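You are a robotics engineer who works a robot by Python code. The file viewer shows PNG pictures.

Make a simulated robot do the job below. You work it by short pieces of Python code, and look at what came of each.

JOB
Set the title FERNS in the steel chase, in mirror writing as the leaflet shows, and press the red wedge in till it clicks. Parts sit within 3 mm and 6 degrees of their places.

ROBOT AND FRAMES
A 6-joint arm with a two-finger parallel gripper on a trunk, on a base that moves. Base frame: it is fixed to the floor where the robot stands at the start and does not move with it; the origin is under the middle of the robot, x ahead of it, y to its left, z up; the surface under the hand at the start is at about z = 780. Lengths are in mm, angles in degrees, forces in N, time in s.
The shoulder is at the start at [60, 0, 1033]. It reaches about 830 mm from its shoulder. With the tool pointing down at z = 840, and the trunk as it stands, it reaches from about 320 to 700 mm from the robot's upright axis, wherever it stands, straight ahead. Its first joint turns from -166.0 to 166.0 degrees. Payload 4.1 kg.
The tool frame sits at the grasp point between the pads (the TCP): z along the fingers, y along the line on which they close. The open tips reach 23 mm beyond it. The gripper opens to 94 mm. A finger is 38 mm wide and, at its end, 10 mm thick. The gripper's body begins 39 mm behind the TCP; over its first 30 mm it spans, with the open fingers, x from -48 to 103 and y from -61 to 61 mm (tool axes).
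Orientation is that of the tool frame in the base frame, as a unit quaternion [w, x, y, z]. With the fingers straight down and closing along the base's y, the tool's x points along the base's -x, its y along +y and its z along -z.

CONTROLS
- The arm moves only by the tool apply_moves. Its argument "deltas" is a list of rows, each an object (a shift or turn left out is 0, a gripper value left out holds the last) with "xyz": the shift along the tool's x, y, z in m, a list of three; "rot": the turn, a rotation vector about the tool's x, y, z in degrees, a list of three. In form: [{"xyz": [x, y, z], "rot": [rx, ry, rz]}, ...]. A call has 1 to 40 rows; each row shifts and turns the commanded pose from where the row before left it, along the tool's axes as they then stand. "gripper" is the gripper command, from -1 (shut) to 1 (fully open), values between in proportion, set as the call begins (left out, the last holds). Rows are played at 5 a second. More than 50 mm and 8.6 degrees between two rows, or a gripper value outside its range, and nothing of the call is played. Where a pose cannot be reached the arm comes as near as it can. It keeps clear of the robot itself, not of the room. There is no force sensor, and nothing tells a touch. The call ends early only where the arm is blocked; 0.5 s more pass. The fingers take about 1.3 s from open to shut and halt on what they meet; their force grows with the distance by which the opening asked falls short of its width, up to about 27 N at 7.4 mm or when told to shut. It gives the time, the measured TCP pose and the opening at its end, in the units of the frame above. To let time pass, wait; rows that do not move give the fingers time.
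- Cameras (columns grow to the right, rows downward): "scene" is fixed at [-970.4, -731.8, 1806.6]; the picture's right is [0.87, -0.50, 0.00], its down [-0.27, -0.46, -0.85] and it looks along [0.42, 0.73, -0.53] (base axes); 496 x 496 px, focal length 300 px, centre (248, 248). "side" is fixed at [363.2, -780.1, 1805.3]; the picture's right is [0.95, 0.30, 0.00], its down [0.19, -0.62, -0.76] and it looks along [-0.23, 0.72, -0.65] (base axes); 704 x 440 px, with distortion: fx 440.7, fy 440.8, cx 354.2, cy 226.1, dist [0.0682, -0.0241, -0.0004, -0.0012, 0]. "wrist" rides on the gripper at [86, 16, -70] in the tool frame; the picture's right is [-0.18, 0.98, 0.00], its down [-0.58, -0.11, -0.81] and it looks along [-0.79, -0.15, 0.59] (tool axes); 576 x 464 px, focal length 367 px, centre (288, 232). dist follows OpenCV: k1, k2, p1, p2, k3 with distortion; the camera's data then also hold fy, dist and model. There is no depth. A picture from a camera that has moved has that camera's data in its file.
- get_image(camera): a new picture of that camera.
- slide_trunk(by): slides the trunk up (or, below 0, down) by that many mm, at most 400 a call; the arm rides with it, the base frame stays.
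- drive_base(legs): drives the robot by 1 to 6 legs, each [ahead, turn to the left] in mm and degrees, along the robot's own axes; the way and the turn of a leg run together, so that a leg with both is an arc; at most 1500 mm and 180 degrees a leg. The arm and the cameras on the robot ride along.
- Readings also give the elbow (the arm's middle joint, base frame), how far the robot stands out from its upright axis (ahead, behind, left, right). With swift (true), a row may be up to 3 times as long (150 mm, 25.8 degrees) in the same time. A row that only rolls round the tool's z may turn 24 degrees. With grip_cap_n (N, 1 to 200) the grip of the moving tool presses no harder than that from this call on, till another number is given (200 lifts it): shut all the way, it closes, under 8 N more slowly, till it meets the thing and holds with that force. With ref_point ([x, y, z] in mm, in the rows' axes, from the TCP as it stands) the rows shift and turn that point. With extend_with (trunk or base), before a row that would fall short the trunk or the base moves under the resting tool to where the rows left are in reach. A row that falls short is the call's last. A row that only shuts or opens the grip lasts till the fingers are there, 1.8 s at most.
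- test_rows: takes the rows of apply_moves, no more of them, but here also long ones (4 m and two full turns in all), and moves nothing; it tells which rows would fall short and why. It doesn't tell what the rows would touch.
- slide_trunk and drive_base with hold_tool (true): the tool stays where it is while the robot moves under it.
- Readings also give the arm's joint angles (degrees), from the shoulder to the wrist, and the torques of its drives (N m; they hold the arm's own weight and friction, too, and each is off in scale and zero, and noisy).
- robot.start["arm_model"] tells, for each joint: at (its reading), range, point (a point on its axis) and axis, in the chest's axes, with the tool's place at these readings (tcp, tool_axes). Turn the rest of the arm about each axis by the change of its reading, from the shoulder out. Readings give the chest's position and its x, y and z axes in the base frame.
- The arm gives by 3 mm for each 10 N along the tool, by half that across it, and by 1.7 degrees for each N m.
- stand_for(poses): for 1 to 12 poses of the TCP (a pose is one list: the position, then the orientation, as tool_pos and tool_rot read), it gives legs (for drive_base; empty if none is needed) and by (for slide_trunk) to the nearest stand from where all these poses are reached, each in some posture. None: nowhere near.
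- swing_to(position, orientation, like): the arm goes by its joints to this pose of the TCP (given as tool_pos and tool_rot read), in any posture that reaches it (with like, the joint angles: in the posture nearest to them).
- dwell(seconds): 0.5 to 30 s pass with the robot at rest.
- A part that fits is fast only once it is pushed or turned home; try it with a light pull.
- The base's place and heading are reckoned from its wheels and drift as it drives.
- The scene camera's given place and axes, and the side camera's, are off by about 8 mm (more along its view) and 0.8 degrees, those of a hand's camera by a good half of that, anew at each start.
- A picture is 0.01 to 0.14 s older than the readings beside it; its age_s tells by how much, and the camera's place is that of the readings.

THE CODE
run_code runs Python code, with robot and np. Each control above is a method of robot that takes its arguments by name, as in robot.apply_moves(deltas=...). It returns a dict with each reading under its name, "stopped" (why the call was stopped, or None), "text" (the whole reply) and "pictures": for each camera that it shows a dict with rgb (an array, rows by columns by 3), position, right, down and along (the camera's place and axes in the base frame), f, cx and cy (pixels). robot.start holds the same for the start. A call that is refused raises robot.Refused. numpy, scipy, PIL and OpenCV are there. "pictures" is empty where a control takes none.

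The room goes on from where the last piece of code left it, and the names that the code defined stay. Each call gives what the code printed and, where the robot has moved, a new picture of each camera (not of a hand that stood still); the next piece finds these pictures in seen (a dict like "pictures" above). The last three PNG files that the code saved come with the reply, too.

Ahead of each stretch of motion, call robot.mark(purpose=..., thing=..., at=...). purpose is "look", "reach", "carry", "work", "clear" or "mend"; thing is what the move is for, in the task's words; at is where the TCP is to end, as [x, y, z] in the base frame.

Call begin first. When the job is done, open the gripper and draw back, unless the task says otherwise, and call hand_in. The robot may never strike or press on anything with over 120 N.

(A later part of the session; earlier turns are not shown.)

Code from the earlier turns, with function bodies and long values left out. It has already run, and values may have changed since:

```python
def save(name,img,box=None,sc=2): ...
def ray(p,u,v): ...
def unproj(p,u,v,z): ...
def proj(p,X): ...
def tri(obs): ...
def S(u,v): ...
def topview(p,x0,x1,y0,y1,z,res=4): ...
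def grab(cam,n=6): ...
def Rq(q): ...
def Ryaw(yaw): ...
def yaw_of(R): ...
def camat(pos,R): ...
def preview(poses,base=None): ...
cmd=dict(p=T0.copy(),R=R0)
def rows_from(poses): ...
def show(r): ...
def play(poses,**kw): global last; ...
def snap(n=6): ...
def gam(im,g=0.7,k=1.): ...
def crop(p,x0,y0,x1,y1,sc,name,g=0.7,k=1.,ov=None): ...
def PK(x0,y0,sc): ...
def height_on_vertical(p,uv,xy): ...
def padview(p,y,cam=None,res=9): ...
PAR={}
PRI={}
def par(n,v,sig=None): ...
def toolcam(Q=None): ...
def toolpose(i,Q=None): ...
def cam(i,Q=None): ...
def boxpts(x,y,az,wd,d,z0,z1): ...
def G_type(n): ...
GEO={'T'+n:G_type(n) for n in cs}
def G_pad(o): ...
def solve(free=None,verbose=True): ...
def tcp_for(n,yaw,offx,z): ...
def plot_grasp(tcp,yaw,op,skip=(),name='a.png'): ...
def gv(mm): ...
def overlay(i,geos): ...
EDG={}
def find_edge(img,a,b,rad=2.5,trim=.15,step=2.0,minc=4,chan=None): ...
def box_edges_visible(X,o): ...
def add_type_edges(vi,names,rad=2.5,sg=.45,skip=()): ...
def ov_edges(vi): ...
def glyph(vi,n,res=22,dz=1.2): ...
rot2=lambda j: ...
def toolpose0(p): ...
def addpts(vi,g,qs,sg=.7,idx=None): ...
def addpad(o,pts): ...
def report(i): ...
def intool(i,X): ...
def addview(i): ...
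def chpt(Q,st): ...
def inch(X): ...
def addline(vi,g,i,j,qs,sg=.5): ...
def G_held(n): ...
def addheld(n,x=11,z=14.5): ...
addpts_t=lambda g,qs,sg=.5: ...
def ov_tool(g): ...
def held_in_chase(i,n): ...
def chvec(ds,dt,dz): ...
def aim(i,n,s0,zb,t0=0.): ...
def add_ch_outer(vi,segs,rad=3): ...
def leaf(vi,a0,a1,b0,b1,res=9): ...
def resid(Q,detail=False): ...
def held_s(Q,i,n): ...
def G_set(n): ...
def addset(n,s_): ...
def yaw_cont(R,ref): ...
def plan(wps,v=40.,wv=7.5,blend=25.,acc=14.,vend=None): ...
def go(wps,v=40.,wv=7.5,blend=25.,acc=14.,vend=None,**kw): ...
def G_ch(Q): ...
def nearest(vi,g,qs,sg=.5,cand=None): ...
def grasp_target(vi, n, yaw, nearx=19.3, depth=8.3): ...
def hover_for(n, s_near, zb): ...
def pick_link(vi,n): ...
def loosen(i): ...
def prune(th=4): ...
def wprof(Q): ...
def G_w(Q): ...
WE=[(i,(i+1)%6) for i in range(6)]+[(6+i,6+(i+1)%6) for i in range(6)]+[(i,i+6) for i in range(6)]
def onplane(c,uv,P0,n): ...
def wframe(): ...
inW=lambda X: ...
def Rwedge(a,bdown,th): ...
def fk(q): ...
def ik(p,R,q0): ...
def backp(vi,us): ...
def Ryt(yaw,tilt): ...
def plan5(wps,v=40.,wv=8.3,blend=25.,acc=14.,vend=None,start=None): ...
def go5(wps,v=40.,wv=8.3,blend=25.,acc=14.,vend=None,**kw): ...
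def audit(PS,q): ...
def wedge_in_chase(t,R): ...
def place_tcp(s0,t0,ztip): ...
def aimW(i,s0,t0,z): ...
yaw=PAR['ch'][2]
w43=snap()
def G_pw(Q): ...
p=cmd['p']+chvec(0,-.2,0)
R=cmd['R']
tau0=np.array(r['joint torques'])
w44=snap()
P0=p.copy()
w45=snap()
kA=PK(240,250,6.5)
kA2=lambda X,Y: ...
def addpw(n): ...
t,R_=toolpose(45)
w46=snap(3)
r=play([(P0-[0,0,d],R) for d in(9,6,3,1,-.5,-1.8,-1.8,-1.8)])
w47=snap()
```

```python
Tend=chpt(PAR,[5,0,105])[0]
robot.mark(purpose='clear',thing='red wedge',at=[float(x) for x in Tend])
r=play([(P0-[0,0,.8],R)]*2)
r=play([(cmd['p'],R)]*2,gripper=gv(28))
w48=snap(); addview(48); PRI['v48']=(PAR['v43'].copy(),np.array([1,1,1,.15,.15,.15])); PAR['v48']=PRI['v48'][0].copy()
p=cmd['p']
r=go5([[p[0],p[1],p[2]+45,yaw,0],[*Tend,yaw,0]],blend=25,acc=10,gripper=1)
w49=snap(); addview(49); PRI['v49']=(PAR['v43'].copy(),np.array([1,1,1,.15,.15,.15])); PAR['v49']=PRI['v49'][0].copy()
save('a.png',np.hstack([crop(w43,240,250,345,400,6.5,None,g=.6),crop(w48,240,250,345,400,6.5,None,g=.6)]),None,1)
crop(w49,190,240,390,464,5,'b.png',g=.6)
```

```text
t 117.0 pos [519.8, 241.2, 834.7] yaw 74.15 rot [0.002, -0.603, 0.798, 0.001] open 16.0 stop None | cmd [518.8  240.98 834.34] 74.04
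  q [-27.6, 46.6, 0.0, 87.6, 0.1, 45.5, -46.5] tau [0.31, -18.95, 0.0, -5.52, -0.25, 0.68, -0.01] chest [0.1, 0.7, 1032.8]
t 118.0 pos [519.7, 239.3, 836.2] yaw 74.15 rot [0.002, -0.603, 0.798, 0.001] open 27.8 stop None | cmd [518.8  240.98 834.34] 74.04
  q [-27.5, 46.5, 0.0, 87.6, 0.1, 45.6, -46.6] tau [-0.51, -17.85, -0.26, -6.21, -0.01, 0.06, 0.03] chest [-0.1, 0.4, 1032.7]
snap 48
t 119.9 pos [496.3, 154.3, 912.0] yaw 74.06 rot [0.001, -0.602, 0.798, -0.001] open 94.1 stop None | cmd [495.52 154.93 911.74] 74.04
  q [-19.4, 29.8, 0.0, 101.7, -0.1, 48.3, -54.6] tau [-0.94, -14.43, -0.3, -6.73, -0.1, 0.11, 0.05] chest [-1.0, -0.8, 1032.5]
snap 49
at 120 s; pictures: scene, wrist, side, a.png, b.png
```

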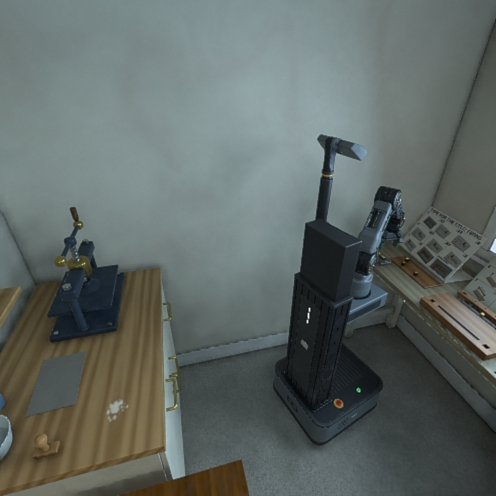

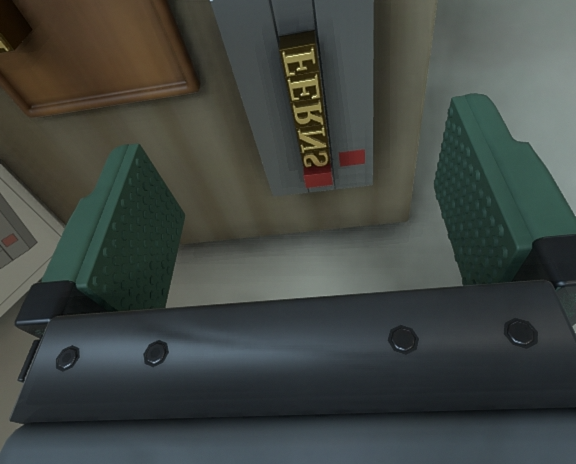

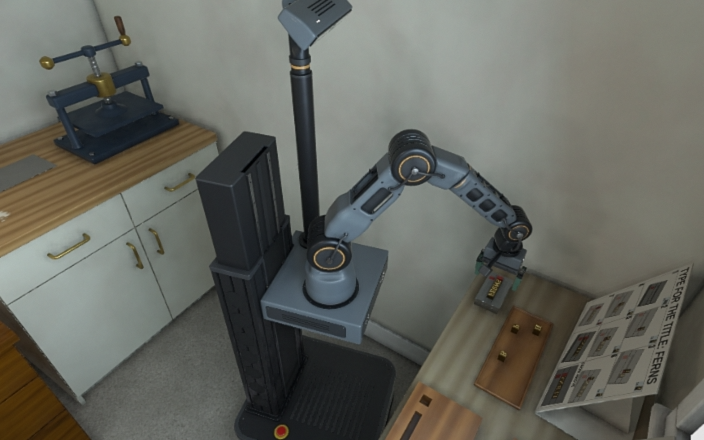

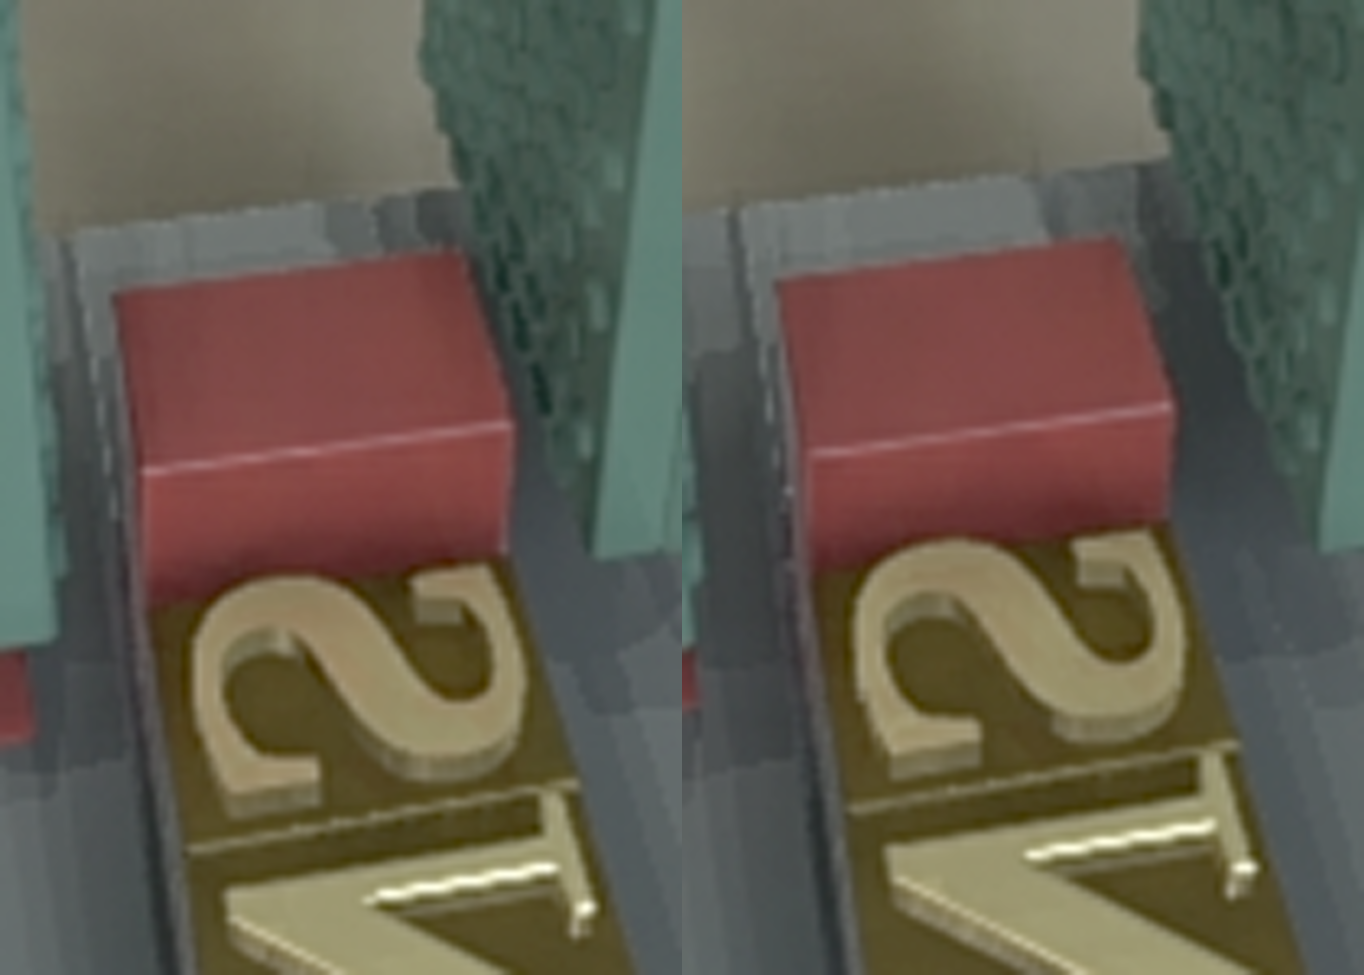

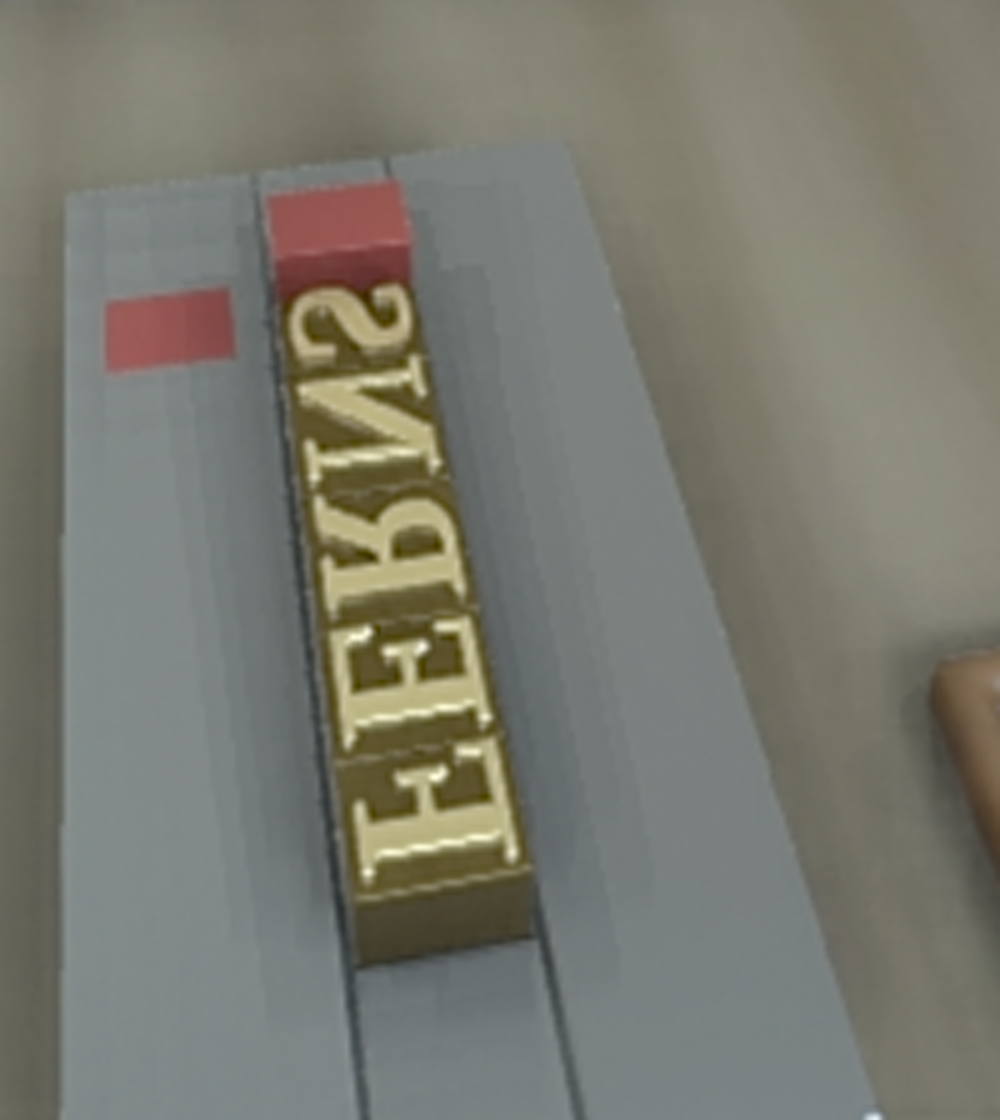

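```python
from PIL import Image
r = robot.get_image(camera="wrist")
im = r["pictures"]["wrist"]["rgb"]
Image.fromarray(im).resize((1152,928), Image.LANCZOS).save("final_wrist.png")
r2 = robot.get_image(camera="side")
Image.fromarray(r2["pictures"]["side"]["rgb"]).resize((1408,880), Image.LANCZOS).save("final_side.png")
print(r["text"][:900])
```

```text
taken
at 120 s; pictures: final_wrist.png, final_side.png
```

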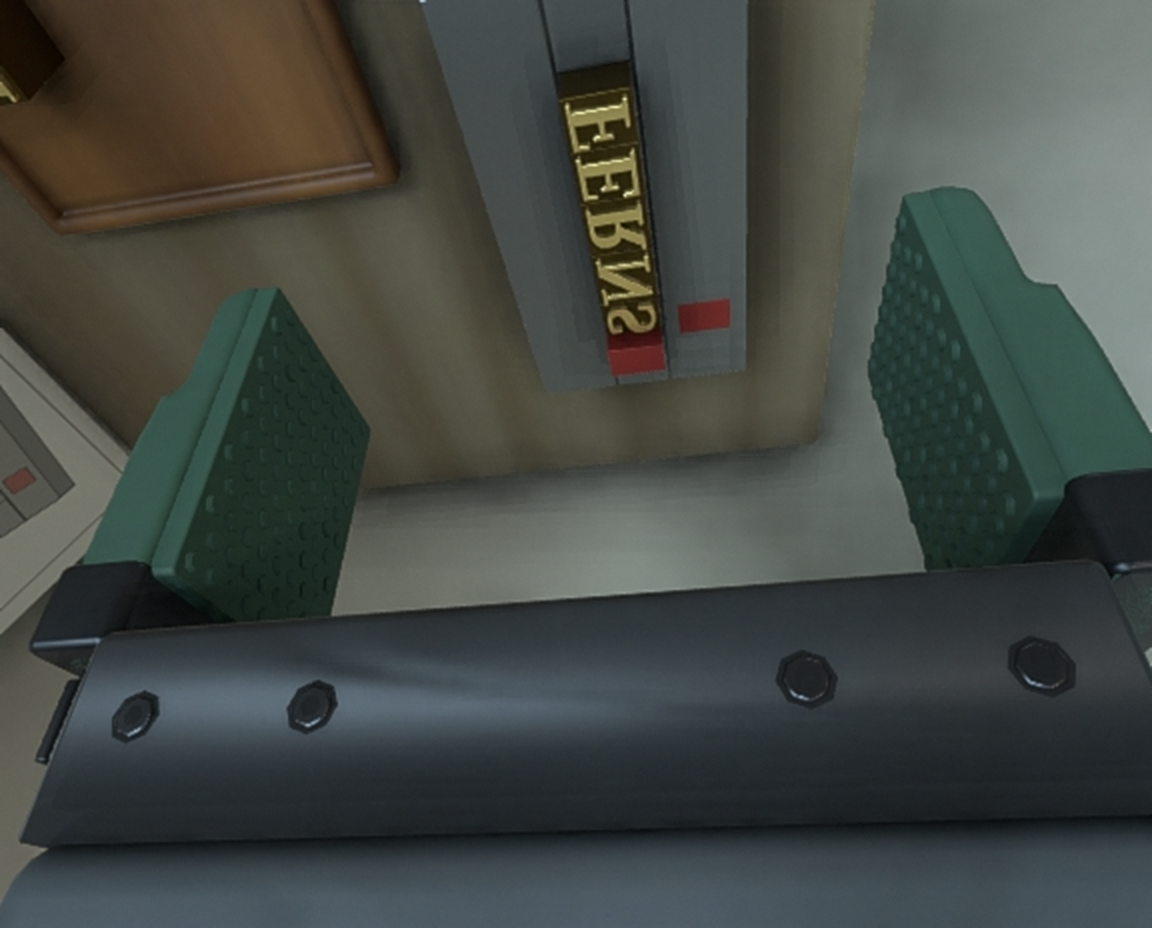

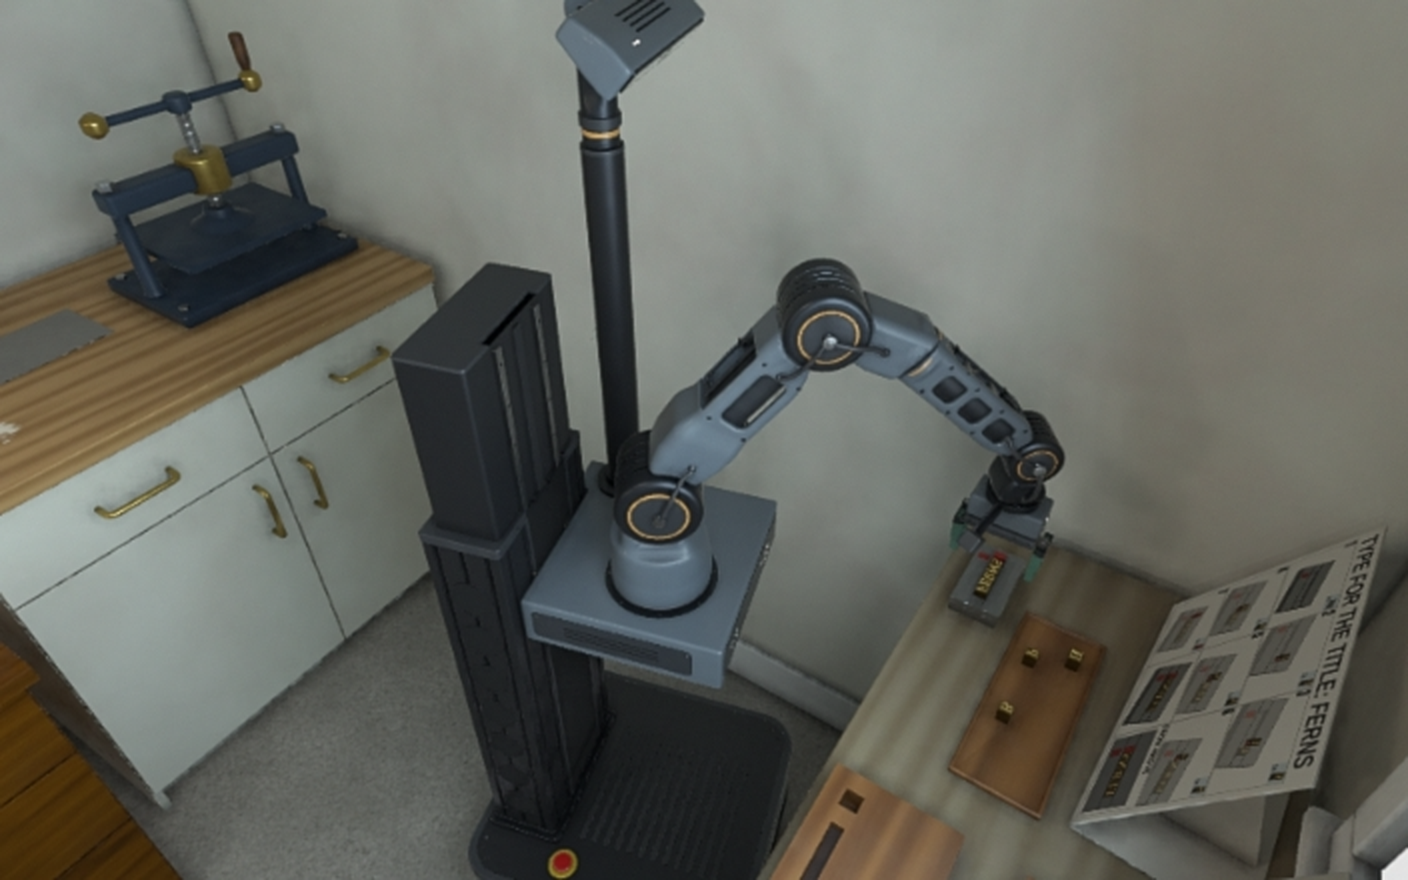

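Request:
hand_in()

```text
Handed in.
```

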